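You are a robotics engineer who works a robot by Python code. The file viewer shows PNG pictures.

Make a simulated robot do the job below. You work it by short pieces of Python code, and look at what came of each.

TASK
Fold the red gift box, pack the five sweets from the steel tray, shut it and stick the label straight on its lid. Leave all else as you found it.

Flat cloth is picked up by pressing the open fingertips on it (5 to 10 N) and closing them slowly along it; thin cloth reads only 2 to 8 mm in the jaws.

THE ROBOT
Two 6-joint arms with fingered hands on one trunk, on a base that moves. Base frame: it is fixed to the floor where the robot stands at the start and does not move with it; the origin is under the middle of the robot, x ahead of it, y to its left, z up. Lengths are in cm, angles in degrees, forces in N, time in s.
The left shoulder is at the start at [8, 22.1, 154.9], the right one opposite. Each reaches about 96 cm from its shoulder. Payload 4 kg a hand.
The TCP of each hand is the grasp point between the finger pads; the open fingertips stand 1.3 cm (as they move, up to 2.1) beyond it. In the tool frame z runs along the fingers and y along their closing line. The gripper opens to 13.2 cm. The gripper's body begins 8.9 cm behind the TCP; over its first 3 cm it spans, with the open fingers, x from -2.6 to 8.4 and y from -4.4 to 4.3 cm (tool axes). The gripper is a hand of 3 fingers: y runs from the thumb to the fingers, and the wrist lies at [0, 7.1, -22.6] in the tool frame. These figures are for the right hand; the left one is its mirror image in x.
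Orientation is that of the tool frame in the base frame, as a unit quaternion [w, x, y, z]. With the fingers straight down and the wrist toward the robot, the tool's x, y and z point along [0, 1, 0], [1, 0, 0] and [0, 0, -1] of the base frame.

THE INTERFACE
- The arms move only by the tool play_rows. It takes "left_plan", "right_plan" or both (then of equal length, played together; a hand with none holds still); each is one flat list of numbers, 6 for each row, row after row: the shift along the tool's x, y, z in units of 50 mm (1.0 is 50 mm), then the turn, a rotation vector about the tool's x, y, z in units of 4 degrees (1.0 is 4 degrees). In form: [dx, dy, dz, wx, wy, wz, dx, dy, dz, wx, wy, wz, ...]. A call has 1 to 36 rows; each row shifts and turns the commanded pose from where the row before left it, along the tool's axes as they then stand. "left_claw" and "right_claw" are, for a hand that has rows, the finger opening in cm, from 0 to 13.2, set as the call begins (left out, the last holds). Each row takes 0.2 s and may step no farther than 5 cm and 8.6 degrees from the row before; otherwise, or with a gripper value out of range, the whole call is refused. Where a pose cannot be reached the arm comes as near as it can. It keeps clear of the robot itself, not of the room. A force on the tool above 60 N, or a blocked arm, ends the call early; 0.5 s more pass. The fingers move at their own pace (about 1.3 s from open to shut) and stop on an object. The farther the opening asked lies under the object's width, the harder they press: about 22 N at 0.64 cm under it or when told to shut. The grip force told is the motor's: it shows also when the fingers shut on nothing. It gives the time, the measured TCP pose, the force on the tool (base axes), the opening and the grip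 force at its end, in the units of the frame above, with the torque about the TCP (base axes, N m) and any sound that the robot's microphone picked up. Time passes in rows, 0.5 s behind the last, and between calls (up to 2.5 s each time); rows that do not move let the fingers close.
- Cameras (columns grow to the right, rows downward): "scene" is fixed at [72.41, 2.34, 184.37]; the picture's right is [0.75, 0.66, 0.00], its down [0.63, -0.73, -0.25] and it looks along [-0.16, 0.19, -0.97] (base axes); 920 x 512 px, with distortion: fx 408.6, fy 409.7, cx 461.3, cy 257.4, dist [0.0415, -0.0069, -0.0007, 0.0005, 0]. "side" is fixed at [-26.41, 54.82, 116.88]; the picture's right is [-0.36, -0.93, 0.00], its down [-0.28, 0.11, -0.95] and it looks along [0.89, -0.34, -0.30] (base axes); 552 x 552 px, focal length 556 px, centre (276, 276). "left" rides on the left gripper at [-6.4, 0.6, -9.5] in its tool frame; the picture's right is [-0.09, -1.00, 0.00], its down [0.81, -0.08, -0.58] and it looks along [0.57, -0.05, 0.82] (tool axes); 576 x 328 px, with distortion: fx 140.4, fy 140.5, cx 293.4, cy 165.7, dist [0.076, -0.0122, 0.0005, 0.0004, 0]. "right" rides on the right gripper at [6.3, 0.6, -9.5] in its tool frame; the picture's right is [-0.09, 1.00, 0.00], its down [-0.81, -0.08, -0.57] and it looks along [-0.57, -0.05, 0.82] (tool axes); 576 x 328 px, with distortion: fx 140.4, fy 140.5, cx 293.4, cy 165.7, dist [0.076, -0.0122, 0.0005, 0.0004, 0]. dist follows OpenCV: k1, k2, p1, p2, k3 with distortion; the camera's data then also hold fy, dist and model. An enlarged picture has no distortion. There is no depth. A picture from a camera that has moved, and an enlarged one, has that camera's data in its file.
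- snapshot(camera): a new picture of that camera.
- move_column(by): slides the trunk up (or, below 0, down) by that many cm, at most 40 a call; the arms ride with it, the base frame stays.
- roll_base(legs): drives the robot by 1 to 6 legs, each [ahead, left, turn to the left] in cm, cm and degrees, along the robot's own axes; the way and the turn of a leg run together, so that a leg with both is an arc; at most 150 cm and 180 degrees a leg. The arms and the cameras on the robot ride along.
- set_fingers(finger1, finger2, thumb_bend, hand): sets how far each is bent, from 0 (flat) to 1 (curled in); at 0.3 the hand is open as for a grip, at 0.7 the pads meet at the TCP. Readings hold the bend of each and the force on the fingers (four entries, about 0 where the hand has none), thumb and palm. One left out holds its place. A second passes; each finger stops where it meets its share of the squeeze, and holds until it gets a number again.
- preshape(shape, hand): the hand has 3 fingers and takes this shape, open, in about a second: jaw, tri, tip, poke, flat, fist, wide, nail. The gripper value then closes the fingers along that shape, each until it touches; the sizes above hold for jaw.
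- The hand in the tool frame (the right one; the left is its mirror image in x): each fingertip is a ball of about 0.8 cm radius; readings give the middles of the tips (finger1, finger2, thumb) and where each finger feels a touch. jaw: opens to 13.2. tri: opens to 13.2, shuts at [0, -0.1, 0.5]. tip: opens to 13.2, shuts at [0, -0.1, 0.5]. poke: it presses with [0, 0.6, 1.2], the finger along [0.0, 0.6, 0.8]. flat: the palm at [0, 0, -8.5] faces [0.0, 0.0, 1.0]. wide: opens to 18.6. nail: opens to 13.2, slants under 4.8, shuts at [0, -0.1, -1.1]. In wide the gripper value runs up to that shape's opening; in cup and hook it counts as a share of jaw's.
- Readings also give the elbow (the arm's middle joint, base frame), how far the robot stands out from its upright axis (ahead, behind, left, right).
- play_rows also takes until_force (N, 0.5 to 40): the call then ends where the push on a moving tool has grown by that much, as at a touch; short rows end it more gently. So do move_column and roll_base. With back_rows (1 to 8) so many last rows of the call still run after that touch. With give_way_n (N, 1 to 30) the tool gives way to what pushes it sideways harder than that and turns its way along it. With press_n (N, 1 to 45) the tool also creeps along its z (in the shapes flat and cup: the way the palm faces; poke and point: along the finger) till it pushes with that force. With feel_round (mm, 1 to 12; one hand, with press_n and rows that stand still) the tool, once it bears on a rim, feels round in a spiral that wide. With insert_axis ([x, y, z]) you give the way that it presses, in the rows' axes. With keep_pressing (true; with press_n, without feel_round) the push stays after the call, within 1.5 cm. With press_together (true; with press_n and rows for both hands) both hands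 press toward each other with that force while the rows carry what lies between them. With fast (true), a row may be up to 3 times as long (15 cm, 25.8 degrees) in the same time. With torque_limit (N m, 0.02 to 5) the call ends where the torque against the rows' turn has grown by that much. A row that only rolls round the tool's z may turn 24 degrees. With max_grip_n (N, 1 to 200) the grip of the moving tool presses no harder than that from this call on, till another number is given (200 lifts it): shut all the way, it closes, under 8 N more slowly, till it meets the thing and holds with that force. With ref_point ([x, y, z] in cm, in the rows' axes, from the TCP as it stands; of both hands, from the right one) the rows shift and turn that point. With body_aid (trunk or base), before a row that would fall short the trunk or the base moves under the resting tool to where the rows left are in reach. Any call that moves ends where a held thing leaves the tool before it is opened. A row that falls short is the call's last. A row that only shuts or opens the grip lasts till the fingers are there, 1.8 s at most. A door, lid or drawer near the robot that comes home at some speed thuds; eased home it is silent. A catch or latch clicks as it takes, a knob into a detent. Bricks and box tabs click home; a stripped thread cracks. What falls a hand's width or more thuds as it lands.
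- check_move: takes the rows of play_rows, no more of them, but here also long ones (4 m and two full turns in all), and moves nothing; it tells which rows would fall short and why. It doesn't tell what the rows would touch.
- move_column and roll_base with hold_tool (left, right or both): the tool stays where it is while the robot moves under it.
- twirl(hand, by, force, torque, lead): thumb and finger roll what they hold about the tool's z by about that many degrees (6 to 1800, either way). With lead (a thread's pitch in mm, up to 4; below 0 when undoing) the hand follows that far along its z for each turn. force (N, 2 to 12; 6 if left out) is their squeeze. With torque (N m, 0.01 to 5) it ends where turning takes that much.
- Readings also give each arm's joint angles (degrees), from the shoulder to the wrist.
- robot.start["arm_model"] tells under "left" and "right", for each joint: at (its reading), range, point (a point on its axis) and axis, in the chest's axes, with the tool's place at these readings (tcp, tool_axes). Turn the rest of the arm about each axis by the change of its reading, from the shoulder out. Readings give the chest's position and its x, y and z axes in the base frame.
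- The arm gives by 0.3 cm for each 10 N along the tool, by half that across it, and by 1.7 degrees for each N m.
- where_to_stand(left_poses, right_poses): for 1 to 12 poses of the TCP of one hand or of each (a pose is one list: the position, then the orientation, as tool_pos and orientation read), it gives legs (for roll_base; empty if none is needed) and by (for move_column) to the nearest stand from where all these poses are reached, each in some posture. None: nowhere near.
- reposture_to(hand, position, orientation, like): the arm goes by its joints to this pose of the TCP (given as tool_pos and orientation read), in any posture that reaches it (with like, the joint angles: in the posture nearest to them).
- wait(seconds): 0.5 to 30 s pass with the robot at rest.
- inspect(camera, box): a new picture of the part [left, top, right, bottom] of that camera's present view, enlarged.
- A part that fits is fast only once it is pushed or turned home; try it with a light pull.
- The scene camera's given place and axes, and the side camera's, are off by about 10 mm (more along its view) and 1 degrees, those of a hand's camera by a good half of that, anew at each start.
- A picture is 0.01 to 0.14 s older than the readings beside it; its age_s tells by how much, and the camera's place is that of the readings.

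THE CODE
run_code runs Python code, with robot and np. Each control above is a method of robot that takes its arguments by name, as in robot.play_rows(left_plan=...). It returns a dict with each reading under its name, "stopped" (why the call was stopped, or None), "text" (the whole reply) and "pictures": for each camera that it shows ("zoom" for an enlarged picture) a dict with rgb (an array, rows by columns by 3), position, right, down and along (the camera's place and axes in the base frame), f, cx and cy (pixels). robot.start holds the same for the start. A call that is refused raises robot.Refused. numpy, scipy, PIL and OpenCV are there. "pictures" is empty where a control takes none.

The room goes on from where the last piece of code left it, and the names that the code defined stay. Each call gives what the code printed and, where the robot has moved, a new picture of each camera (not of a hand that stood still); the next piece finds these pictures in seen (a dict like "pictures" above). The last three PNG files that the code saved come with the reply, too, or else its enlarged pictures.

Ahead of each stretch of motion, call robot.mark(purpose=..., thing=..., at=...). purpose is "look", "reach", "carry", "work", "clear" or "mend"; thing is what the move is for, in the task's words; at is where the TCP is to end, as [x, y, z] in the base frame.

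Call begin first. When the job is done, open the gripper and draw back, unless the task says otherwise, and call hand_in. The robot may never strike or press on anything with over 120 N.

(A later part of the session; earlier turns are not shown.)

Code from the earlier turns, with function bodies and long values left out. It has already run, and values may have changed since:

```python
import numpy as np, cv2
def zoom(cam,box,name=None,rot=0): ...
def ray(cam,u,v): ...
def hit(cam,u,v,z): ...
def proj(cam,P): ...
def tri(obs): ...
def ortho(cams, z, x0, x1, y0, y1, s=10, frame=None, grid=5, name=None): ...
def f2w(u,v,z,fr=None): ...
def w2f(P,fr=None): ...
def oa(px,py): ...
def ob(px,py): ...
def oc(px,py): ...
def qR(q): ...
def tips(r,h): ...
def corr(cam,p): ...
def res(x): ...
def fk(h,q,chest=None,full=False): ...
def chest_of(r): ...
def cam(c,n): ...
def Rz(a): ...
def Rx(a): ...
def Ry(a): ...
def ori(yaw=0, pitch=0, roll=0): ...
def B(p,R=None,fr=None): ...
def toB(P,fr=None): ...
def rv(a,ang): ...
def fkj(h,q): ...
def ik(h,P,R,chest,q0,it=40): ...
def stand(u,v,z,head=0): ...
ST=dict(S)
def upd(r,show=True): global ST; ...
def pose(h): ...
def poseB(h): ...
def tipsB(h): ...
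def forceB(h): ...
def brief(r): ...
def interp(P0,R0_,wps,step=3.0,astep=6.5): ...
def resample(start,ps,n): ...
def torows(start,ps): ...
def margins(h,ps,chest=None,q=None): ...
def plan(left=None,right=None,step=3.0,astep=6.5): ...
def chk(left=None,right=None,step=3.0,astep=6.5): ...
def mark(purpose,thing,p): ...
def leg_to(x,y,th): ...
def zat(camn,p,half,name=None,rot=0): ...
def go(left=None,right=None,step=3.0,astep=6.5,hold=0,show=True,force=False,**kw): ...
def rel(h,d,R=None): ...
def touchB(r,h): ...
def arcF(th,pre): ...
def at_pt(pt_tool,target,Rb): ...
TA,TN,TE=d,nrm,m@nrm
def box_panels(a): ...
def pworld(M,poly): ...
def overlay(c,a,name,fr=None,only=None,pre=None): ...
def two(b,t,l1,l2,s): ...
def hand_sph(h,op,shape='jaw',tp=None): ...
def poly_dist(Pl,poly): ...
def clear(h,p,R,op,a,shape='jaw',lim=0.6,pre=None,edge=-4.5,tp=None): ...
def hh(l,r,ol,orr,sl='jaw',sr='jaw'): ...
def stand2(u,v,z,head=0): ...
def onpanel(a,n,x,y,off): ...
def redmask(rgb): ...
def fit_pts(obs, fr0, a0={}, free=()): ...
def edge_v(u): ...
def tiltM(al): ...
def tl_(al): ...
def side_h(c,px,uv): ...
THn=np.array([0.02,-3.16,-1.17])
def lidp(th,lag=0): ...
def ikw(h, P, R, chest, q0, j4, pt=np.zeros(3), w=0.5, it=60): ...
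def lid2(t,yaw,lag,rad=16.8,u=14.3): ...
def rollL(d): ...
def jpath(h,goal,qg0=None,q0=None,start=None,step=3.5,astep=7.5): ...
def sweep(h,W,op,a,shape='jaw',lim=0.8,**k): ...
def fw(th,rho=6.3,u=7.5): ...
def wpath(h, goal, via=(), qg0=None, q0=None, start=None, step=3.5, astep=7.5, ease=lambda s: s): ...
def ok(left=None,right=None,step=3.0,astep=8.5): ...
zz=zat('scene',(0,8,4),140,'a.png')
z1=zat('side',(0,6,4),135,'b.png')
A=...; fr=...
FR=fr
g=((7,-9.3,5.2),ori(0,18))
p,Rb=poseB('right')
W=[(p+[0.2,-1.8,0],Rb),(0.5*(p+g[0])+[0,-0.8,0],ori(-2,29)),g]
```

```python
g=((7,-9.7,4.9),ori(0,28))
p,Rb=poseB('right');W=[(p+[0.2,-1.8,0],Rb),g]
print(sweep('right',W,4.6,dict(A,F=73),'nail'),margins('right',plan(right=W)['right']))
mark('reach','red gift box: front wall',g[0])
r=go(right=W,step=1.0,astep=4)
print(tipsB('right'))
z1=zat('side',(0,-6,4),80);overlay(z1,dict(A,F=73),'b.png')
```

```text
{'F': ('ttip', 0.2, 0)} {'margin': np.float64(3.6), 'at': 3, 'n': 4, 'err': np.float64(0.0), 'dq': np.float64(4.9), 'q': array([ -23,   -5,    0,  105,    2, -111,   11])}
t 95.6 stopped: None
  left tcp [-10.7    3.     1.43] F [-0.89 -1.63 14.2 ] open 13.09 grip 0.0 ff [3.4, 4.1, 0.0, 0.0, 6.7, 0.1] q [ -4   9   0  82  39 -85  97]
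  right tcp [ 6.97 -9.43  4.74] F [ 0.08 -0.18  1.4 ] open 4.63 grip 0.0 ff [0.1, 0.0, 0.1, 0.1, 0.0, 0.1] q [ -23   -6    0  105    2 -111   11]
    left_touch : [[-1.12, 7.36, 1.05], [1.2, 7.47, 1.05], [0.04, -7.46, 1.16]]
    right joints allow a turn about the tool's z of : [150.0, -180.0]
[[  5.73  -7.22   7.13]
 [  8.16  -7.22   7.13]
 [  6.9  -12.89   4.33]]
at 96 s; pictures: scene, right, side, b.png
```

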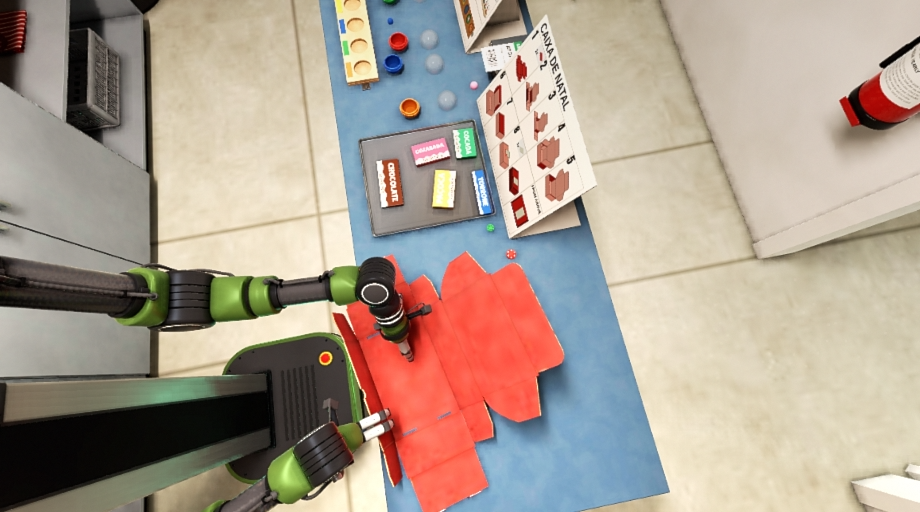

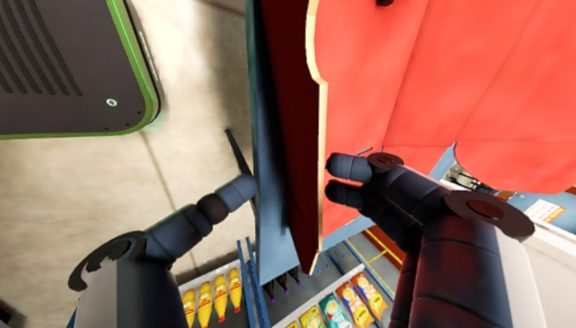

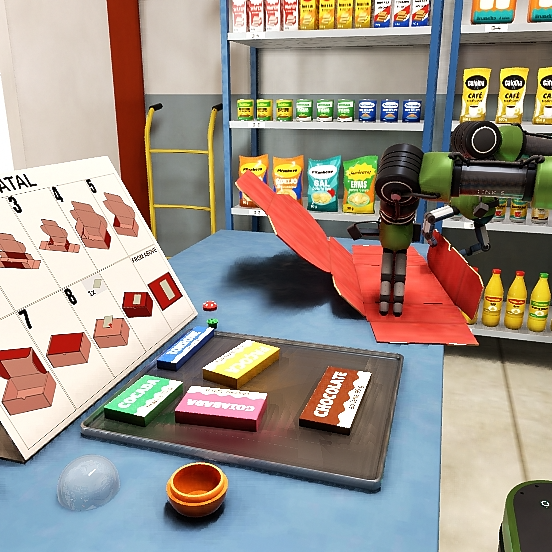

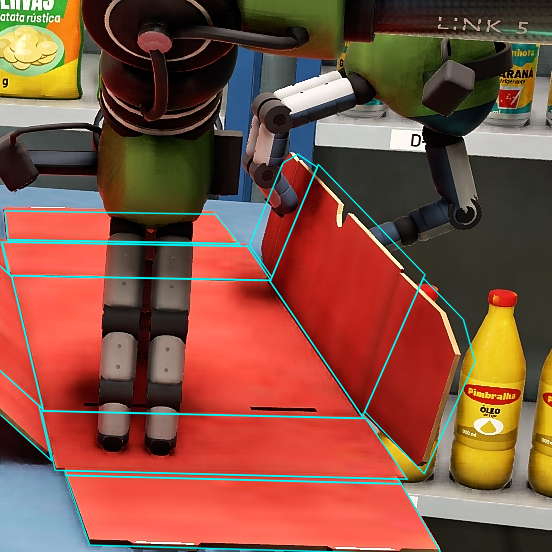

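```python
A['F']=80;A['FL']=-8;A['FR']=-8
FRt=(tuple(55.0*TA+(TE+4.7)*TN),-37.87)
def via_fr(k,fr):
    Pw,Rw=B(k[0],k[1],fr);return (toB(Pw),Rz(-FR[1])@Rw)
tR=via_fr(poseB('right'),FRt);print(poseB('right')[0],tR[0])
Lh=((-25.0,-0.3,1.6),ori(90,0))
tL=via_fr((np.array(Lh[0])+[0,0,1.5],Lh[1]),FRt)
print(clear('left',*Lh,5.6,dict(A,B=140,lid=10),lim=1.5),clear('left',*Lh,5.6,dict(A,B=110,lid=10),lim=1.5),clear('left',*Lh,5.6,dict(A,B=90,lid=10),lim=1.5))
mark('reach','red gift box: front wall',poseB('right')[0])
r=go(right=[poseB('right')],hold=5,right_claw=0,max_grip_n=12,force=True)
print(touchB(r,'right'))
assert ST['right_finger_force']>5
mark('work','red gift box: square it to the table edge',tR[0])
pl,Rl=poseB('left');pr,Rr0=poseB('right')
mid=(0.5*(pl+tL[0])+[0,0,1.5],ori(84))
L=[(pl+[0,0,1.0],Rl,0.5)]+[(pl+[0,0,2.0],Rl)]+[mid+(1.4,),tL+(1.4,)]
Rr=[(pr,Rr0)]*3+[tR+(0.6,)]
ps=plan(L,Rr);print({h:margins(h,p) for h,p in ps.items()})
r=go(L,Rr,left_claw=5.6)
FR=FRt
zz=zat('scene',(0,8,4),140);overlay(zz,A,'a.png');z1=zat('side',(0,6,4),135);overlay(z1,A,'b.png')
```

```text
[ 6.97 -9.43  4.74] [  4.56 -15.02   4.74]
{'dL': ('tprox', 1.2), 'L': ('ttip', 0.2), 'sL': ('ttip', 0.1), 'iL': ('ftip', 0.1), 'table': ('ftip', 0.3)} {'L': ('ttip', 0.2), 'sL': ('ttip', 0.1), 'iL': ('ftip', 0.1), 'table': ('ftip', 0.3)} {'L': ('ttip', 0.2), 'sL': ('ttip', 0.1), 'iL': ('ftip', 0.1), 'table': ('ftip', 0.3)}
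t 98.9 stopped: None
  left tcp [-10.69   3.01   1.45] F [-1.27 -2.47 14.8 ] open 13.15 grip 0.1 ff [3.5, 4.6, 0.0, 0.0, 6.9, 0.1] q [ -4   9   0  82  39 -85  97]
  right tcp [ 6.99 -9.42  4.7 ] F [-1.13  1.24  1.  ] open 0.0 grip 12.3 ff [4.4, 4.4, 0.0, 0.1, 8.5, 0.0] q [ -23   -6    0  105    2 -111   10]
    left_mean force : [-2.12, -0.98, 14.47]
    left_touch : [[-1.22, 7.44, 1.08], [1.17, 7.52, 1.14], [0.04, -7.51, 1.08]]
    right_mean force : [0.16, 0.36, 0.06]
    right_touch : [[1.28, 0.24, -1.22], [-1.16, 0.18, -1.21], [-0.03, -0.08, -1.08]]
    right joints allow a turn about the tool's z of : [150.0, -180.0]
[array([ 5.71, -9.78,  5.89]), array([ 8.15, -9.83,  5.85]), array([  7.02, -10.  ,   5.62])]
{'left': {'margin': np.float64(12.1), 'at': 14, 'n': 15, 'err': np.float64(0.02), 'dq': np.float64(2.2), 'q': array([  15,    4,    0,   90,   40, -103,   82])}, 'right': {'margin': np.float64(3.8), 'at': 0, 'n': 15, 'err': np.float64(0.01), 'dq': np.float64(1.9), 'q': array([ -31,  -12,    0,  111,    7, -109,   32])}}
t 102.6 stopped: None
  left tcp [-24.73   0.79   2.4 ] F [-0.04  0.09  0.2 ] open 5.44 grip 0.0 ff [0.0, 0.0, 0.0, 0.0, 0.1, 0.0] q [  15    4    0   90   40 -102   80]
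  right tcp [  4.58 -15.07   4.79] F [-0.24 -0.44  0.2 ] open 0.0 grip 12.1 ff [4.5, 5.6, 0.0, 0.0, 9.9, 0.0] q [ -31  -13    0  112    6 -109   32]
    right_touch : [[1.08, 0.17, -1.15], [-1.23, 0.23, -1.26], [-0.07, -0.07, -1.18]]
    left joints allow a turn about the tool's z of : [20.0, -90.0]
    right joints allow a turn about the tool's z of : [120.0, -20.0]
at 103 s; pictures: scene, right, left, side, a.png, b.png
```

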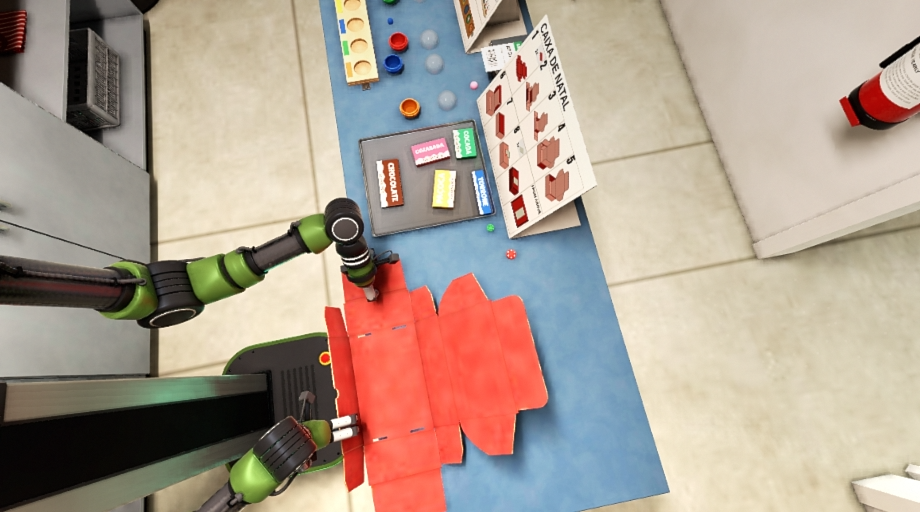

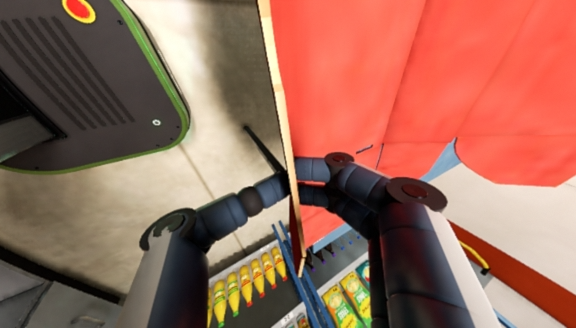

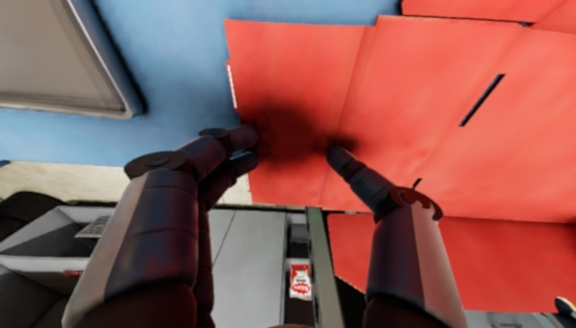

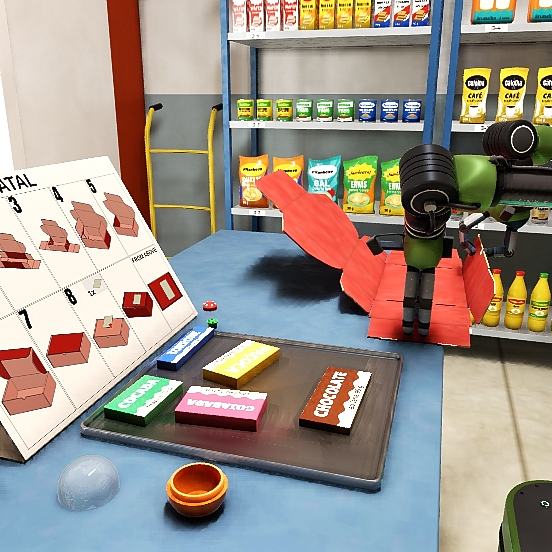

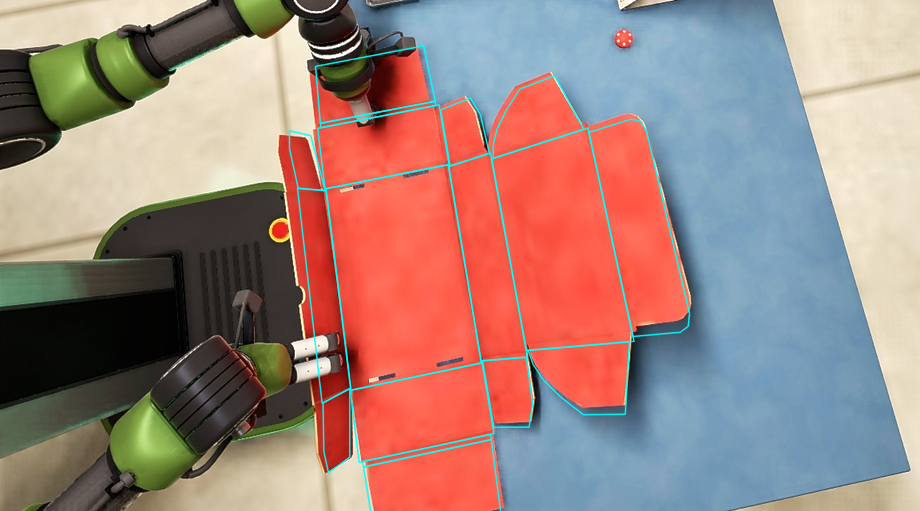

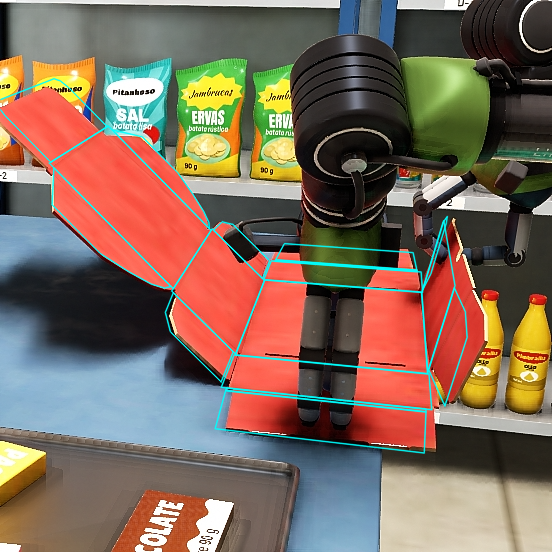

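```python
fr,A_=fit_pts([(zz,('base',12,4.35),(449.5,362)),(zz,('base',12,-4.35),(382,378)),(zz,('base',-12,-4.35),(352,188)),(zz,('base',-12,4.35),(416,174)),(zz,('dL',-7.2,12.85),(552,70)),(zz,('dR',7.2,12.85),(627,405)),(zz,('BR',7.75,6.3),(533,423)),(zz,('lid',11.6,16.05),(635,334)),(z1,('iL',-8.05,7.6),(227,427)),(z1,('iL',-8.05,-7.6),(436,448)),(z1,('dL',-7.2,12.85),(53,211))],FR,{'B':42},('B','lid'))
FR=fr;A.update(A_);print([round(float(edge_v(u)),1) for u in(-29,-19,0,19,29)])
Lh=((-25.0,-0.3,1.6),ori(90,0))
def lid3(Bang,lidang,yaw,pit,lag,u=14.0,y=9.5):
    return at_pt(THn,onpanel({'B':Bang,'lid':lidang},'lid',u,y,-1.0),Rx(Bang+lidang+8-lag)@ori(yaw,pit))
ch=chest_of(ST)
for y in(8.5,10.5):
 for yaw in(100,120,140):
  for lag in(35,50):
    k=lid3(137,11,yaw,46,lag,y=y);q,e,m=ik('right',*B(*k),ch,[-3,-23,0,92,-4,28,-96]);print(y,yaw,lag,np.round(q).astype(int),int(m),clear('right',*k,4.6,dict(A,B=137,lid=11,dR=18),'nail',lim=0.8))
```

```text
fit [ 60.84 -11.27] -36.58 {'B': 36.8, 'lid': 6.4} res 0.28
[-3.9, -4.1, -4.5, -5.0, -5.2]
8.5 100 35 [  1 -16   0  63  -8  73 -97] 42 {'F': ('fmid', -0.9), 'FR': ('cam', -1.4), 'dR': ('tprox', -0.0), 'R': ('cam', -0.5), 'sR': ('cam', 0.5)}
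8.5 100 50 [  1 -25   0  81 -11  49 -92] 41 {'F': ('ftip', -1.0), 'FR': ('cam', 0.0), 'dR': ('tprox', 0.0)}
8.5 120 35 [  -3  -21    0   72   -4   67 -119] 45 {'F': ('fmid', -1.0), 'FR': ('cam', -0.8), 'dR': ('tprox', -0.5)}
8.5 120 50 [  -3  -28    0   89   -5   43 -117] 37 {'F': ('ftip', -0.8), 'FR': ('cam', 0.3), 'dR': ('tprox', 0.7)}
8.5 140 35 [ -11  -24    0   78    5   62 -147] 25 {'F': ('fmid', -0.9), 'FR': ('fmid', -0.9), 'dR': ('tprox', 0.3)}
8.5 140 50 [ -11  -31    0   94   10   38 -150] 22 {'F': ('ftip', -0.9), 'FR': ('ftip', -0.6), 'dR': ('ttip', 0.8)}
10.5 100 35 [  1 -19   0  68  -8  71 -96] 43 {'F': ('ftip', -0.9), 'FR': ('cam', -0.6), 'dR': ('tprox', 0.1)}
10.5 100 50 [  2 -28   0  85 -12  48 -92] 37 {'F': ('ftip', -0.0), 'dR': ('tprox', 0.6)}
10.5 120 35 [  -3  -24    0   76   -4   66 -119] 41 {'F': ('ftip', -0.8), 'FR': ('cam', 0.3), 'dR': ('ttip', 0.7)}
10.5 120 50 [  -3  -32    0   92   -5   42 -117] 34 {'F': ('ftip', -0.8), 'FR': ('ftip', 0.6), 'dR': ('ttip', 0.8)}
10.5 140 35 [ -12  -27    0   82    7   62 -148] 23 {'F': ('ftip', -0.8), 'FR': ('ftip', -0.7), 'dR': ('ttip', 0.7)}
10.5 140 50 [ -13  -34    0   97   12   38 -152] 20 {'F': ('ftip', -0.7), 'FR': ('ftip', -0.6), 'dR': ('ttip', 0.8)}
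at 103 s; pictures: none, as the robot has not moved
```

```python
A.update(B=40,lid=3)
Bs=[41,48,55,62,69,76,83,90,97,104,111,118,124,129,132,135,138,141]
q=[-2,10,0,80,12,-40,-82];WL=[]
for b in Bs:
    f=np.clip((b-50)/(137-50),0,1);la=3+8*np.clip((b-41)/96,0,1)
    k=lid3(b,la,74+26*f,46,55*f,y=10.3)
    q,kk=ikw('right',B(k[0]+k[1]@THn),B(*k)[1],ch,q,0,THn,w=0.8*np.exp(-((b-92)/25)**2)+0.02);WL.append(kk)
    if b in(41,62,83,90,97,104,118,132,138): print(b,np.round(q).astype(int),clear('right',*kk,4.6,dict(A,B=b,lid=la,dR=12),'nail',lim=0.6))
pre=(WL[0][0]+[9.5,-1,-0.3],WL[0][1])
pr,Rr0=poseB('right')
J,qg=wpath('right',pre,via=[(11,-9,13),(21,6,14)],qg0=[5,10,0,80,12,-40,-82],start=(pr+[0,-2.2,5.5],Rr0),q0=ik('right',*B(pr+[0,-2.2,5.5],Rr0),ch,ST['right_joint angles'])[0])
Rr=[(pr+[0,-2.2,5.5],Rr0)]+J+[(WL[0][0]+[0,0.3,-0.3],WL[0][1],2.0)]
print(len(Rr),sweep('right',Rr,4.6,A,'nail'),ok(right=Rr))
mark('work','red gift box: hold it down',Lh[0])
r=go(left=[(np.array(Lh[0])-[0,0,0.9],Lh[1],0.3)],until_force=26)
print(tipsB('left'))
```

```text
41 [ -1   9   0  81  10 -37 -83] {'dR': ('tprox', -0.4)}
62 [ -1  -3   0  95  10 -24 -87] {'dR': ('tprox', -0.3)}
83 [ -3 -15   0 105   1 -13 -84] {'dR': ('tprox', -0.4)}
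90 [ -3 -19   0 106   0  -8 -86] {'dR': ('tprox', -0.3)}
97 [ -3 -22   0 107   0  -2 -88] {'dR': ('tprox', -0.3)}
104 [ -3 -25   0 106   0   5 -90] {'dR': ('tprox', -0.3)}
118 [ -3 -29   0 102  -5  19 -90] {'FR': ('cam', 0.0), 'dR': ('tprox', -0.3)}
132 [  1 -30   0  94 -13  35 -87] {'dR': ('tprox', 0.0)}
138 [  2 -30   0  88 -12  43 -90] {'F': ('ftip', -0.0), 'dR': ('tprox', 0.2)}
19 {'dR': ('tprox', -0.5, 23)} (False, 'right hand would fall short: row 2 (row 2: joint 5 at its end (1 is at the shoulder); short by 1.6 cm and 0.0 degrees; another posture of the arm reaches the last pose; with body_aid the robot looks f')
t 104.5 stopped: None
  left tcp [-24.95   0.19   1.73] F [-0.6  0.8 23.4] open 5.63 grip 0.1 ff [4.2, 7.1, 0.0, 0.1, 11.2, 0.0] q [  15    3    0   89   39 -100   81]
  right tcp [ 6.98 -9.44  4.8 ] F [-1.25  1.19 -1.5 ] open 0.0 grip 11.9 ff [4.2, 5.6, 0.1, 0.0, 9.4, 0.1] q [ -31  -12    0  111    6 -109   32]
    left_touch : [[-1.12, 3.66, 1.48], [1.15, 3.64, 1.35], [0.07, -4.0, 1.35]]
    right_touch : [[1.07, 0.17, -1.22], [-1.07, 0.18, -1.11], [0.04, -0.06, -1.23]]
    left joints allow a turn about the tool's z of : [30.0, -80.0]
[[-28.54   1.45   1.27]
 [-28.51  -0.96   1.37]
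 [-21.26   0.12   1.3 ]]
at 104 s; pictures: scene, left, side
```

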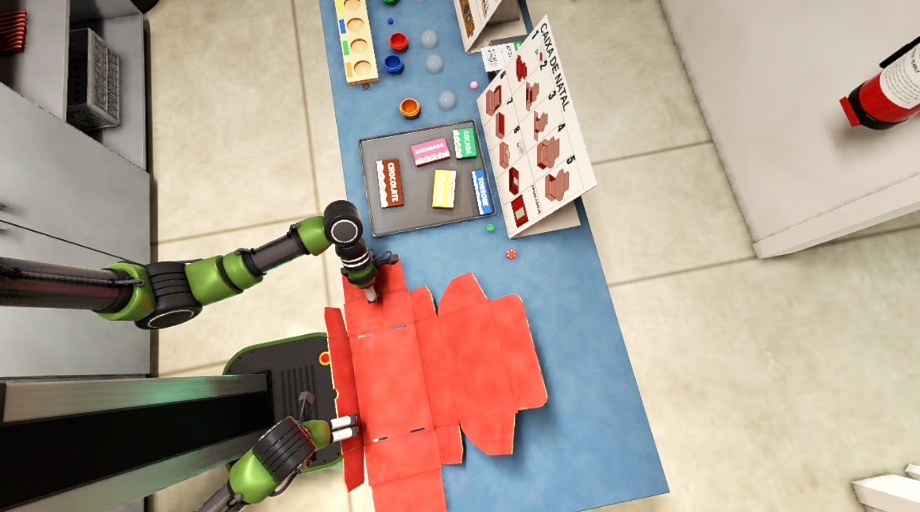

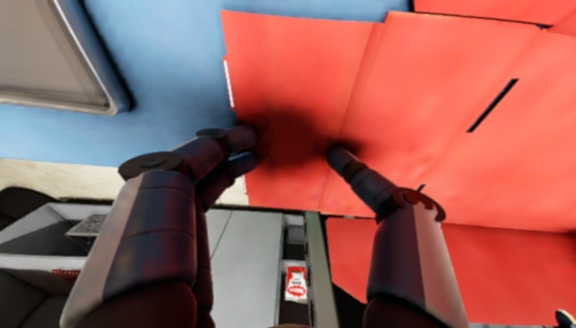

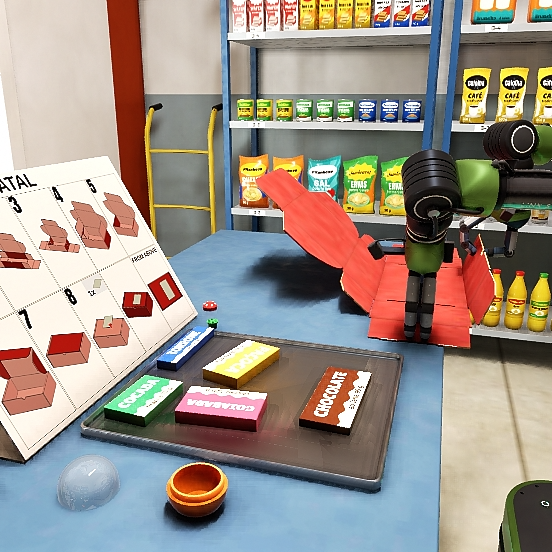

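```python
nrm_=np.array([0,0.66,-0.75])
s0=(pr+[0.5,-2.0,5.6],ori(2,38))
pre=(WL[0][0]+[9.5,-1,-0.9]+0.8*nrm_,WL[0][1])
J,qg=wpath('right',pre,via=[(12,-8,13),(21,6,14)],qg0=[5,10,0,80,12,-40,-82],start=s0,q0=ik('right',*B(*s0),ch,ST['right_joint angles'])[0])
Rr=[(pr,Rr0),(pr,Rr0),(pr+[0,-0.3,0.6],ori(0,30)),s0+(1.8,)]+J+[(WL[0][0]+0.8*nrm_,WL[0][1],2.0)]
print(len(Rr),sweep('right',Rr[3:],4.6,A,'nail'),ok(right=Rr))
mark('reach','red gift box: lid and back wall',Rr[-1][0])
r=go(right=Rr,astep=8.5,right_claw=4.6,max_grip_n=200)
print(tipsB('right'))
z1=zat('side',(0,8,8),135);overlay(z1,A,'b.png')
```

```text
20 {'dR': ('tprox', -0.5, 23)} (True, 'every row is in reach')
t 110.8 stopped: None
  left tcp [-25.05   0.26   1.78] F [-1.78  0.55 22.4 ] open 5.56 grip 0.0 ff [6.0, 5.4, 0.0, 0.0, 10.8, 0.0] q [  15    3    0   89   39 -100   81]
  right tcp [11.32 22.33 13.14] F [ 0.62 -0.16 -0.6 ] open 4.54 grip 0.0 ff [0.0, 0.0, 0.1, 0.1, 1.1, 0.0] q [  0   9   0  80  11 -36 -83]
    left_touch : [[-1.1, 3.55, 1.49], [1.14, 3.53, 1.44], [0.05, -4.1, 1.36]]
    right_touch : [None, None, [0.25, -4.86, -5.8]]
    right joints allow a turn about the tool's z of : [300.0, -30.0]
[[ 9.66 19.5  14.41]
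 [10.25 20.97 16.12]
 [14.24 23.01 11.53]]
at 111 s; pictures: scene, right, side, b.png
```

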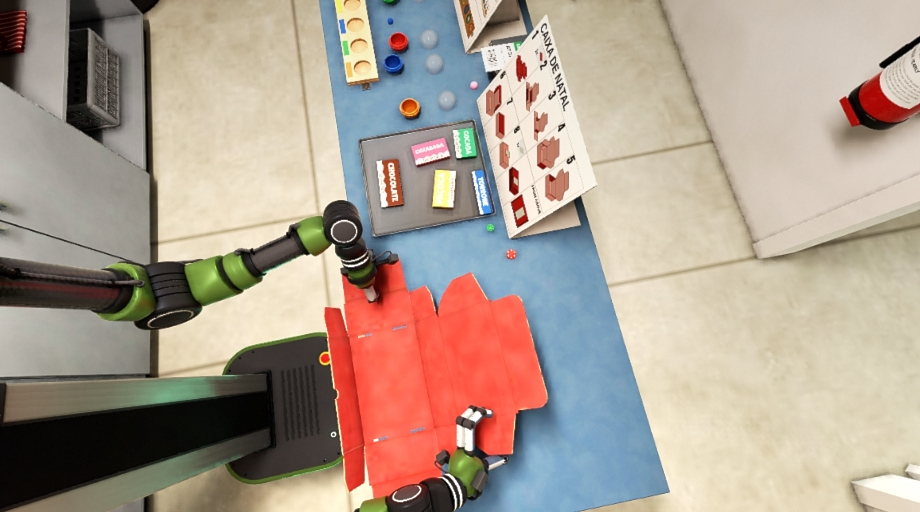

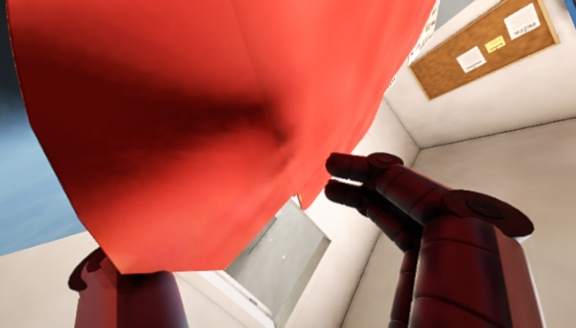

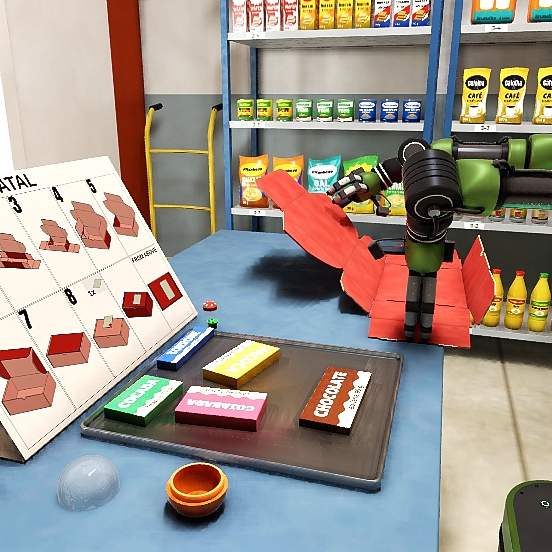

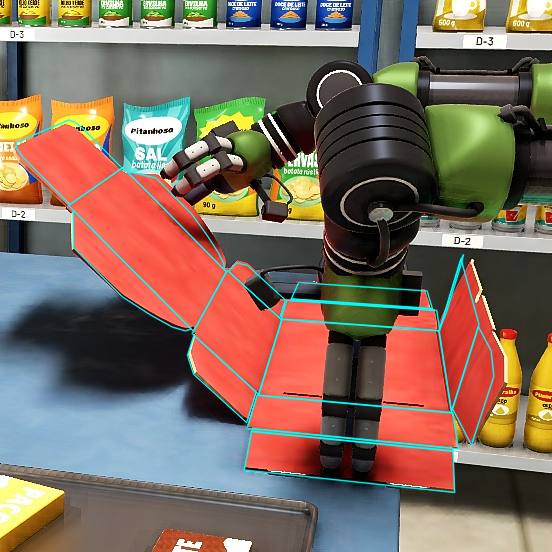

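```python
WL2=[(p+[0.8,0,0],R_) for p,R_ in WL]
mark('work','red gift box: set the back crease',WL2[-2][0])
r=go(right=WL2[1:14],astep=8.5,step=3.5)
print(touchB(r,'right'))
r=go(right=WL2[14:],until_force=6)
print(touchB(r,'right'),tipsB('right'))
z1=zat('side',(0,0,8),110);overlay(z1,dict(A,B=138,lid=11,dR=15),'b.png')
zz=zat('scene',(0,0,4),140);overlay(zz,dict(A,B=138,lid=11,dR=15),'a.png')
```

```text
t 114.2 stopped: None
  left tcp [-24.78   0.13   1.64] F [-0.61  1.16 20.6 ] open 5.74 grip 0.1 ff [7.0, 6.0, 0.1, 0.0, 9.1, 0.0] q [  14    3    0   89   39 -100   81]
  right tcp [11.47 -5.58 13.08] F [0.01 1.   0.4 ] open 4.51 grip 0.2 ff [0.1, 0.0, 0.0, 0.1, 0.8, 0.0] q [  2 -31   0  96 -15  32 -84]
    left_touch : [[-1.15, 3.74, 1.37], [1.23, 3.69, 1.41], [0.49, -4.22, 1.45]]
    right_touch : [None, None, [0.51, -2.62, -1.57]]
    right joints allow a turn about the tool's z of : [20.0, -130.0]
[None, None, array([14.47, -4.81, 13.05])]
t 116.6 stopped: stopped in row 4 (right hand): the force on the tool changed by as much as was asked; the commanded pose now lies on the row's line, as far along as the tool got
  left tcp [-24.73   0.18   1.79] F [1.48 0.35 3.2 ] open 5.69 grip 0.1 ff [0.1, 2.5, 0.0, 0.0, 1.1, 0.1] q [  14    3    0   90   39 -100   82]
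  right tcp [11.67 -7.42 10.74] F [1.88 0.15 3.5 ] open 4.58 grip 0.1 ff [1.6, 0.0, 0.1, 0.1, 1.5, 0.1] q [  4 -29   0  87 -15  47 -88]
    left_touch : [None, [0.96, 3.77, 1.43], [-0.5, -4.07, 1.34]]
    right_touch : [[1.76, 4.32, -1.49], None, [0.51, -2.61, -1.38]]
    right joints allow a turn about the tool's z of : [30.0, -120.0]
    stopped in row 4 (right hand) : the force on the tool changed by as much as was asked; the commanded pose now lies on the row's line, as far along as the tool got
[array([ 10.05, -10.95,   7.75]), None, array([14.52, -6.54, 10.93])] [[ 10.48 -10.02   8.68]
 [ 10.03 -10.45  10.93]
 [ 14.68  -6.07  11.58]]
at 117 s; pictures: scene, right, side, b.png, a.png
```

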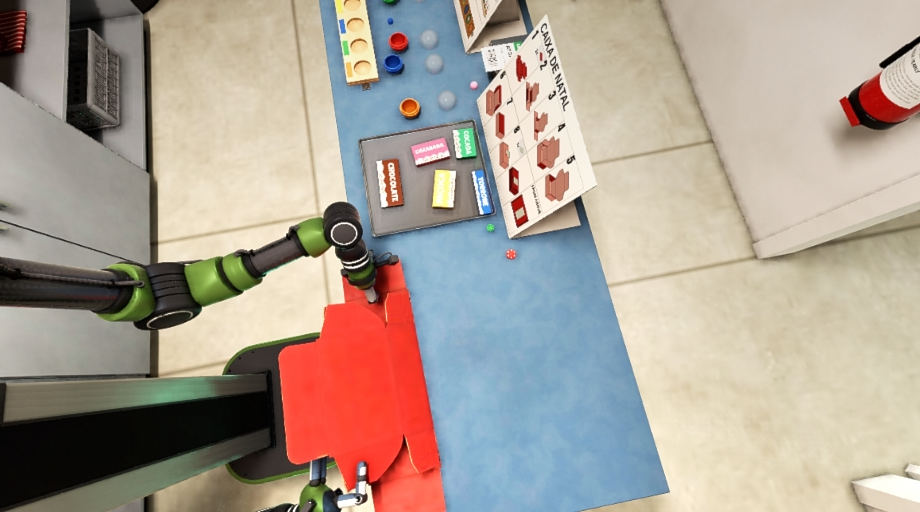

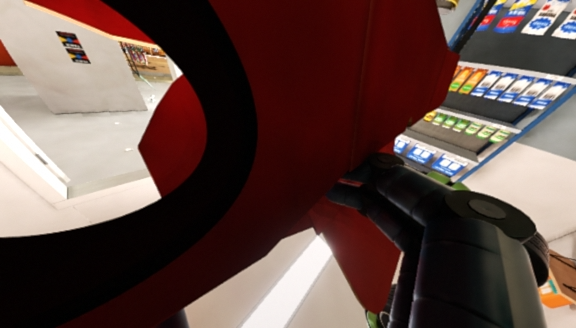

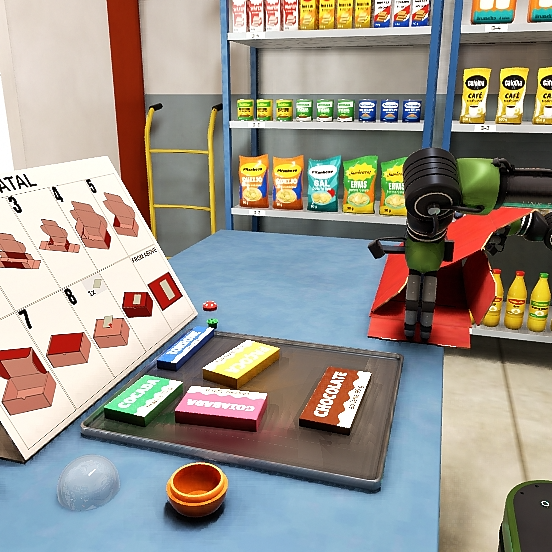

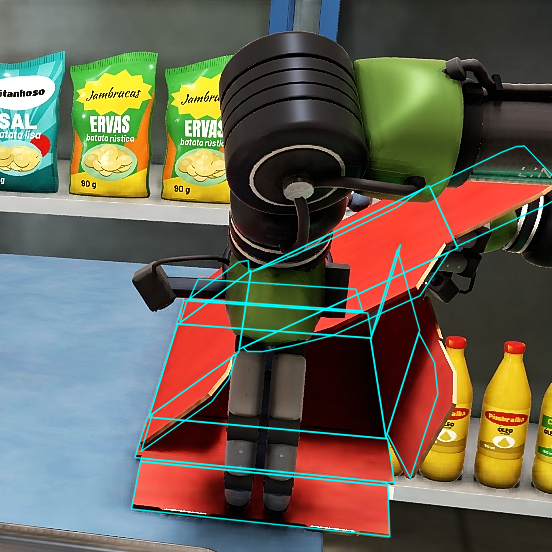

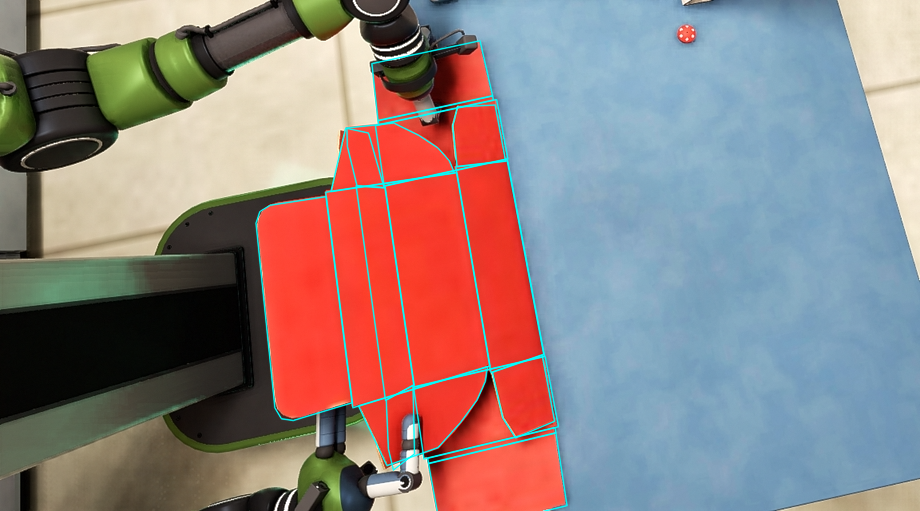

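```python
def press(h,n,rows=3):
    r=robot.play_rows(**{h+'_plan':[0.]*6*rows},press_n=n,keep_pressing=True);upd(r,show=False);print(h,'press',forceB(h),r['stopped']);return r
press('left',18)
back=[WL2[i] for i in(15,13,12,11,10,9,8,7,6)]+[(0.5*(WL2[6][0]+WL2[5][0]),WL2[6][1],1.0),WL2[5]+(0.6,)]
mark('clear','red gift box: back wall',WL2[5][0])
r=go(right=back,astep=8.5,hold=1)
print(touchB(r,'right'),tipsB('right'))
z1=zat('side',(0,4,12),125);overlay(z1,dict(A,B=76,lid=6,dR=5),'b.png')
```

```text
left press [ 0.95 -2.78 18.2 ] None
right {'margin': np.float64(35.9), 'at': 6, 'n': 13, 'err': np.float64(0.02), 'dq': np.float64(70.7), 'q': array([ -1, -11,   0, 102,   7, -17, -88])}
Traceback (most recent call last):
  File "code64", line 7, in <module>
    r=go(right=back,astep=8.5,hold=1)
  File "code17", line 10, in go
    raise RuntimeError('not moved: '+t)
RuntimeError: not moved: right hand would fall short: row 7, 8, 9, 12, 13 (row 7: the arm can't take that pose from this posture; short by 0.9 cm and 1.0 degrees; another posture of the arm reaches the last pose; with body_aid the robot looks for a place from which the rows are in reach)
right fingertips at the last pose, as now bent (base frame): [[73.9, -10.4, 100.5], [74.6, -10.1, 102.8], [80.3, -10.1, 99.8]]
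at 118 s; pictures: scene, side
```

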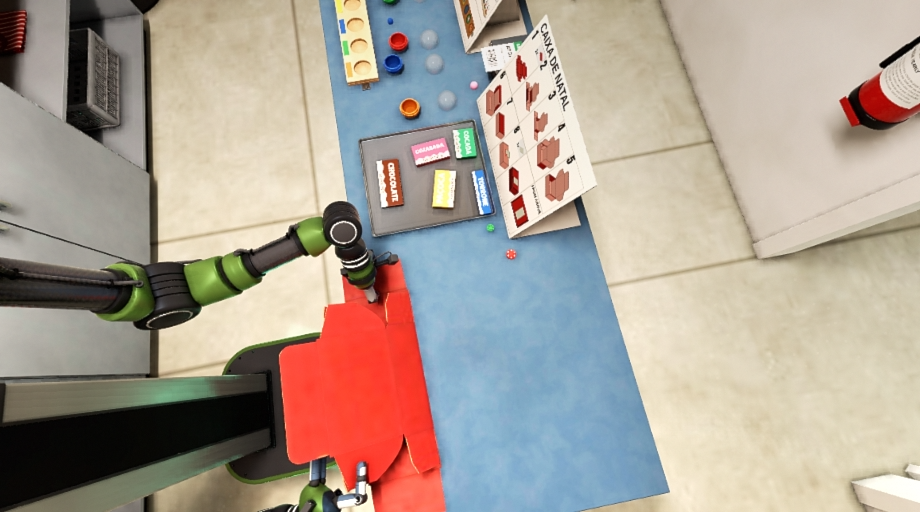

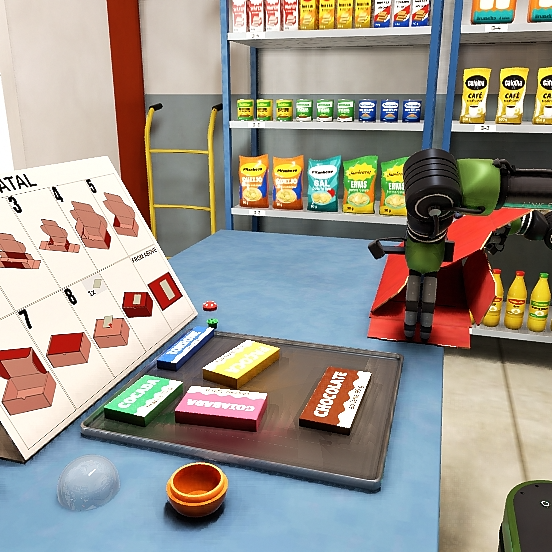

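```python
ch=chest_of(ST)
def mkback(bs,du=0.8):
    q=ST['right_joint angles'];W=[];Q=[]
    for b in bs:
        f=np.clip((b-50)/(137-50),0,1);la=3+8*np.clip((b-41)/96,0,1)
        k=lid3(b,la,74+26*f,46,55*f,y=10.3,u=14+du)
        q,kk=ikw('right',B(k[0]+k[1]@THn),B(*k)[1],ch,q,0,THn,w=1.5*np.exp(-((b-97)/25)**2)+0.02);W.append(kk+(4.5,));Q.append(np.round(q[4:]).astype(int))
    return W,Q
for bs in([135,129,122,113,104,94,86,81,78,76,75],[135,128,120,111,102,92,85,80,77,75],[135,128,121,114,105,95,87,82,78,75]):
    back,Q=mkback(bs);g=ok(right=back);print(g,Q[3:8],margins('right',plan(right=back,astep=8.5)['right']))
    if g[0]: break
assert g[0]
r=go(right=back,astep=8.5,hold=1)
print(touchB(r,'right'),tipsB('right'))
z1=zat('side',(0,4,12),125);overlay(z1,dict(A,B=75,lid=6,dR=5),'b.png')
```

```text
(True, 'every row is in reach') [array([  0,  14, -92]), array([  0,   5, -90]), array([  0,  -4, -87]), array([  0, -10, -85]), array([  1, -14, -84])] {'margin': np.float64(35.7), 'at': 1, 'n': 11, 'err': np.float64(0.02), 'dq': np.float64(9.7), 'q': array([ -2, -10,   0, 101,   2, -17, -83])}
t 120.7 stopped: None
  left tcp [-24.74   0.22   1.75] F [ 0.69 -2.6  19.  ] open 5.38 grip 0.1 ff [2.2, 4.1, 0.1, 0.0, 12.5, 0.1] q [  15    3    0   89   39 -100   81]
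  right tcp [11.79 11.92 18.59] F [-0.26  0.68 -0.5 ] open 4.59 grip 0.2 ff [0.1, 0.1, 0.0, 0.0, 0.1, 0.1] q [ -2 -11   0 102   2 -17 -83]
    left_still pressing with : 18
    left_touch : [[-1.08, 3.55, 1.51], [1.33, 3.37, 1.47], [0.13, -4.09, 1.44]]
    right joints allow a turn about the tool's z of : [340.0, -180.0]
[] [[10.05  8.81 18.47]
 [10.32  9.67 20.73]
 [14.91 13.01 17.75]]
at 121 s; pictures: scene, right, side, b.png
```

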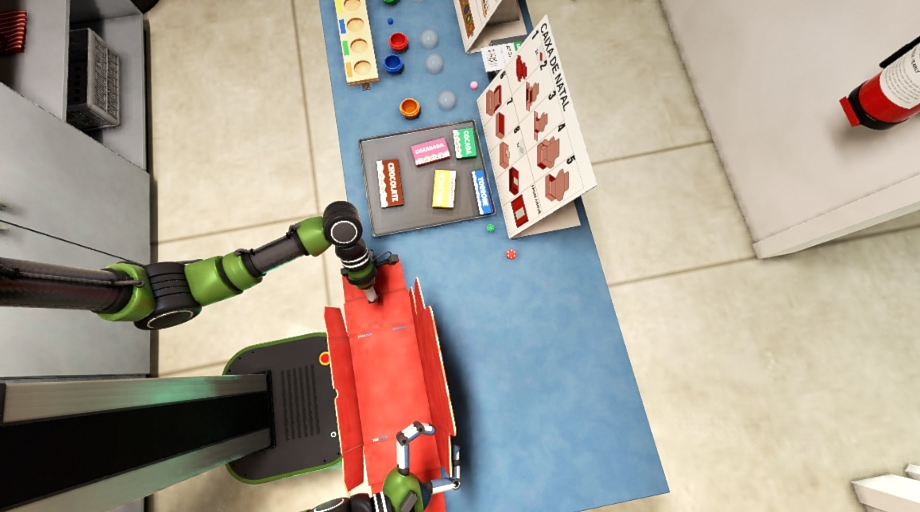

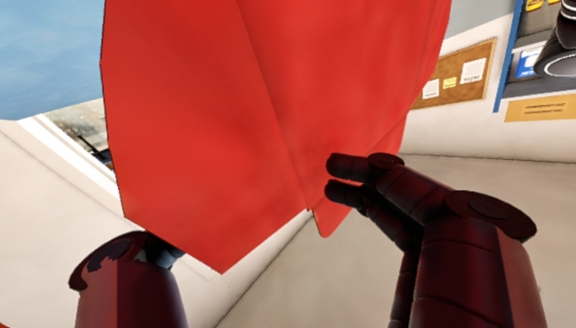

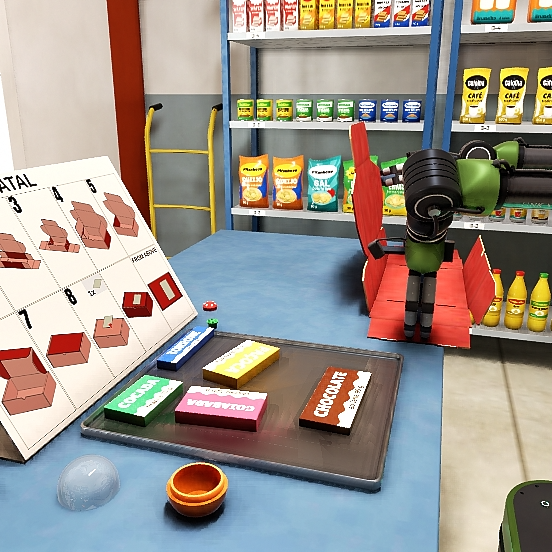

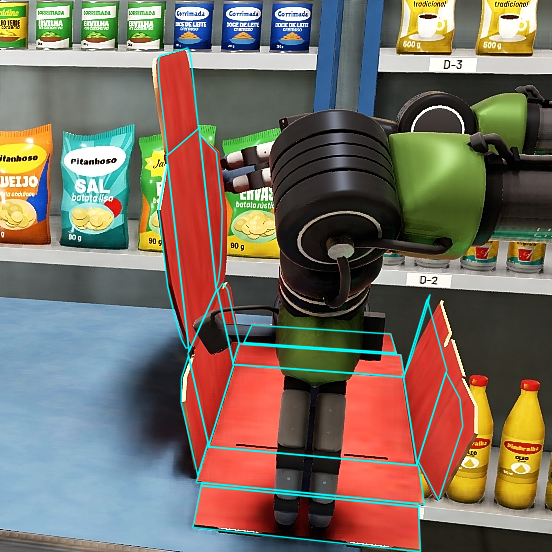

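```python
A.update(B=75,lid=5,dR=4,F=71,FL=-6,FR=-6)
def contact(h,a,n,x,y,R,op,shape,pt,side=-1,gap=0.0,tp=None):
    M,poly=box_panels(a)[n];Sx,N=hand_sph(h,op,shape,tp)
    def f(off):
        p=M[:3,:3]@np.array([x,y,side*off])+M[:3,3]-R@np.array(pt);W=Sx[:,:3]@R.T+p
        return (poly_dist((W-M[:3,3])@M[:3,:3],poly)-Sx[:,3]-0.125).min()-gap,p
    off=8.0
    for i in range(200):
        d,p=f(off)
        if d<0.02 or off<0: break
        off-=max(0.02,d*0.7)
    return (p,R)
RE=ori(90,45);PC=np.array([0,0.85,-1.12])
def earp(h,n,ang,a,x=5.4,y=3.4,R=None,op=0,shape='nail',pt=PC):
    sx=1 if n[1]=='R' else -1;sy=1 if n[0]=='B' else -1
    return contact(h,dict(a,**{n:ang}),n,sx*x,sy*y,RE if R is None else R,op,shape,pt)
for e in(0,30,60,90,110,130,145):
    a=dict(A,B=80 if e<100 else 75);k=earp('right','BR',e,a);q,er,m=ik('right',*B(*k),ch,[0,10,0,80,0,-80,-90])
    print(e,k[0],np.round(q).astype(int),clear('right',*k,0,dict(a,BR=e),'nail',lim=0.7))
for e in(0,30,60,90,110,130,145):
    a=dict(A,F=78,BR=72);k=earp('right','FR',e,a);q,er,m=ik('right',*B(*k),ch,[0,10,0,80,0,-80,-90])
    print(e,k[0],np.round(q).astype(int),clear('right',*k,0,dict(a,FR=e),'nail',lim=0.7))
```

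```text
0 [17.56 11.88  1.54] [  6  26   0  54   5 -81 -98] {'BR': ('fmid', 0.0), 'table': ('tprox', -0.3)}
30 [18.26  8.61  2.12] [  8  19   0  65   5 -85 -99] {'BR': ('fmid', 0.0), 'iR': ('tprox', 0.2), 'table': ('tprox', 0.2)}
60 [16.84  5.36  2.69] [  7  13   0  75   5 -89 -98] {'BR': ('fmid', 0.0), 'iR': ('tprox', 0.6)}
90 [13.73  3.52  3.02] [  3   9   0  80   5 -90 -94] {'BR': ('fmid', 0.0)}
110 [11.95  3.65  3.48] [  1   9   0  81   5 -91 -92] {'BR': ('fmid', 0.0)}
130 [10.1   3.99  3.39] [ -2  10   0  80   5 -90 -89] {'BR': ('fmid', 0.0)}
145 [8.8  4.67 3.21] [ -3  11   0  78   5 -90 -88] {'BR': ('ftip', 0.0)}
0 [ 17.56 -12.14   1.38] [  13  -13    0  102    5  -90 -104] {'FR': ('fmid', 0.0)}
30 [18.31 -8.82  2.09] [  13   -8    0   99    5  -92 -104] {'FR': ('fmid', 0.0), 'iR': ('tprox', 0.3)}
60 [16.87 -5.52  2.79] [   9   -4    0   96    5  -93 -100] {'FR': ('fmid', 0.0), 'iR': ('tprox', 0.7)}
90 [13.73 -3.67  3.18] [  4  -2   0  94   5 -93 -95] {'FR': ('fmid', 0.0)}
110 [11.99 -3.4   3.24] [  1  -2   0  94   5 -93 -92] {'FR': ('fmid', 0.0)}
130 [10.16 -3.7   3.17] [ -2  -2   0  94   5 -92 -89] {'FR': ('fmid', 0.0)}
145 [ 8.86 -4.36  3.03] [ -4  -3   0  95   5 -92 -87] {'FR': ('fmid', 0.0)}
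at 121 s; pictures: none, as the robot has not moved
```

```python
def lifted(k,zmin=3.0): return (np.array([k[0][0],k[0][1],max(k[0][2],zmin)]),k[1])
def earpath(h,n,angs,af,**kw): return [lifted(earp(h,n,e,af(e),y=4.0,**kw)) for e in angs]
EB=earpath('right','BR',[0,15,30,45,60,75,90,102,114,124,132,140,148],lambda e:dict(A,B=np.interp(e,[0,30,75,110],[76,86,84,76])))
pr,Rr0=poseB('right')
s0=(pr+[10.5,0.8,-0.5],Rx(-20)@Rr0)
st=(EB[0][0]+[0.3,2.2,0],RE)
Rr=[(pr+[5,0.5,0],Rx(-8)@Rr0),s0,(np.array([25.5,14.5,9.5]),Rx(18)@RE),(st[0]+[3,0.3,0.8],RE),st]
Lh=((-10,0.2,1.45),ori(90,0.2));pl,Rl=poseB('left')
L=[(pl+[0,0,1.6],Rl,0.8),(np.array(Lh[0])+[-2,0,1.9],Lh[1],1.3),(np.array(Lh[0])+[0,0,1.0],Lh[1],1.0)]
print(sweep('right',Rr[:2],4.6,A,'nail'),[clear('right',k[0],k[1],op,A,'nail') for k in Rr[2:] for op in(0,)],sweep('left',L,13.2,A),ok(L,Rr),margins('right',plan(right=Rr)['right']))
mark('reach','red gift box: back-right ear',st[0])
# first part with the jaw still open, the rest while it closes
r=go(L[:1]+[(pl+[5,0,1.9],Rl,1.3)],Rr[:2],astep=8,left_claw=13.2,show=False)
r=go(L[1:],Rr[2:],astep=8,right_claw=0.1,show=False)
r=go(left=[(np.array(Lh[0])+[0,0,0.1],Lh[1],0.4)],hold=3,press_n=20,keep_pressing=True)
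print(tipsB('right'),ST['right_fingertips'])
zz=zat('scene',(5,0,4),110);overlay(zz,A,'a.png')
```

```text
{'dR': ('ttip', 0.3, 0)} [{}, {}, {}] {} (True, 'every row is in reach') {'margin': np.float64(33.0), 'at': 11, 'n': 15, 'err': np.float64(0.01), 'dq': np.float64(11.6), 'q': array([  6,  31,   0,  49,   5, -80, -98])}
t 127.5 stopped: None
  left tcp [-9.79  0.51  1.45] F [-2.02 -3.49 23.4 ] open 13.19 grip 0.1 ff [5.7, 6.3, 0.0, 0.1, 11.2, 0.0] q [ -7   2   0  90  40 -86  97]
  right tcp [17.98 14.3   3.25] F [ 0.28 -0.04  0.2 ] open 0.0 grip 21.8 ff [0.0, 0.0, 0.0, 0.0, 0.0, 0.0] q [  7  29   0  53   5 -82 -98]
    left_mean force : [-3.57, -2.14, 25.82]
    left_still pressing with : 20
    left_touch : [[-1.1, 7.69, 0.92], [1.16, 7.69, 0.99], [-0.01, -7.59, 1.04]]
    right_mean force : [-0.31, -0.11, -0.35]
    left joints allow a turn about the tool's z of : [50.0, -60.0]
[[18.6  13.11  4.53]
 [18.71 15.54  4.27]
 [19.12 14.35  4.06]] [[1.18, 0.47, -1.35], [-1.25, 0.21, -1.23], [-0.06, -0.23, -1.38]]
at 128 s; pictures: scene, right, left, side, a.png
```

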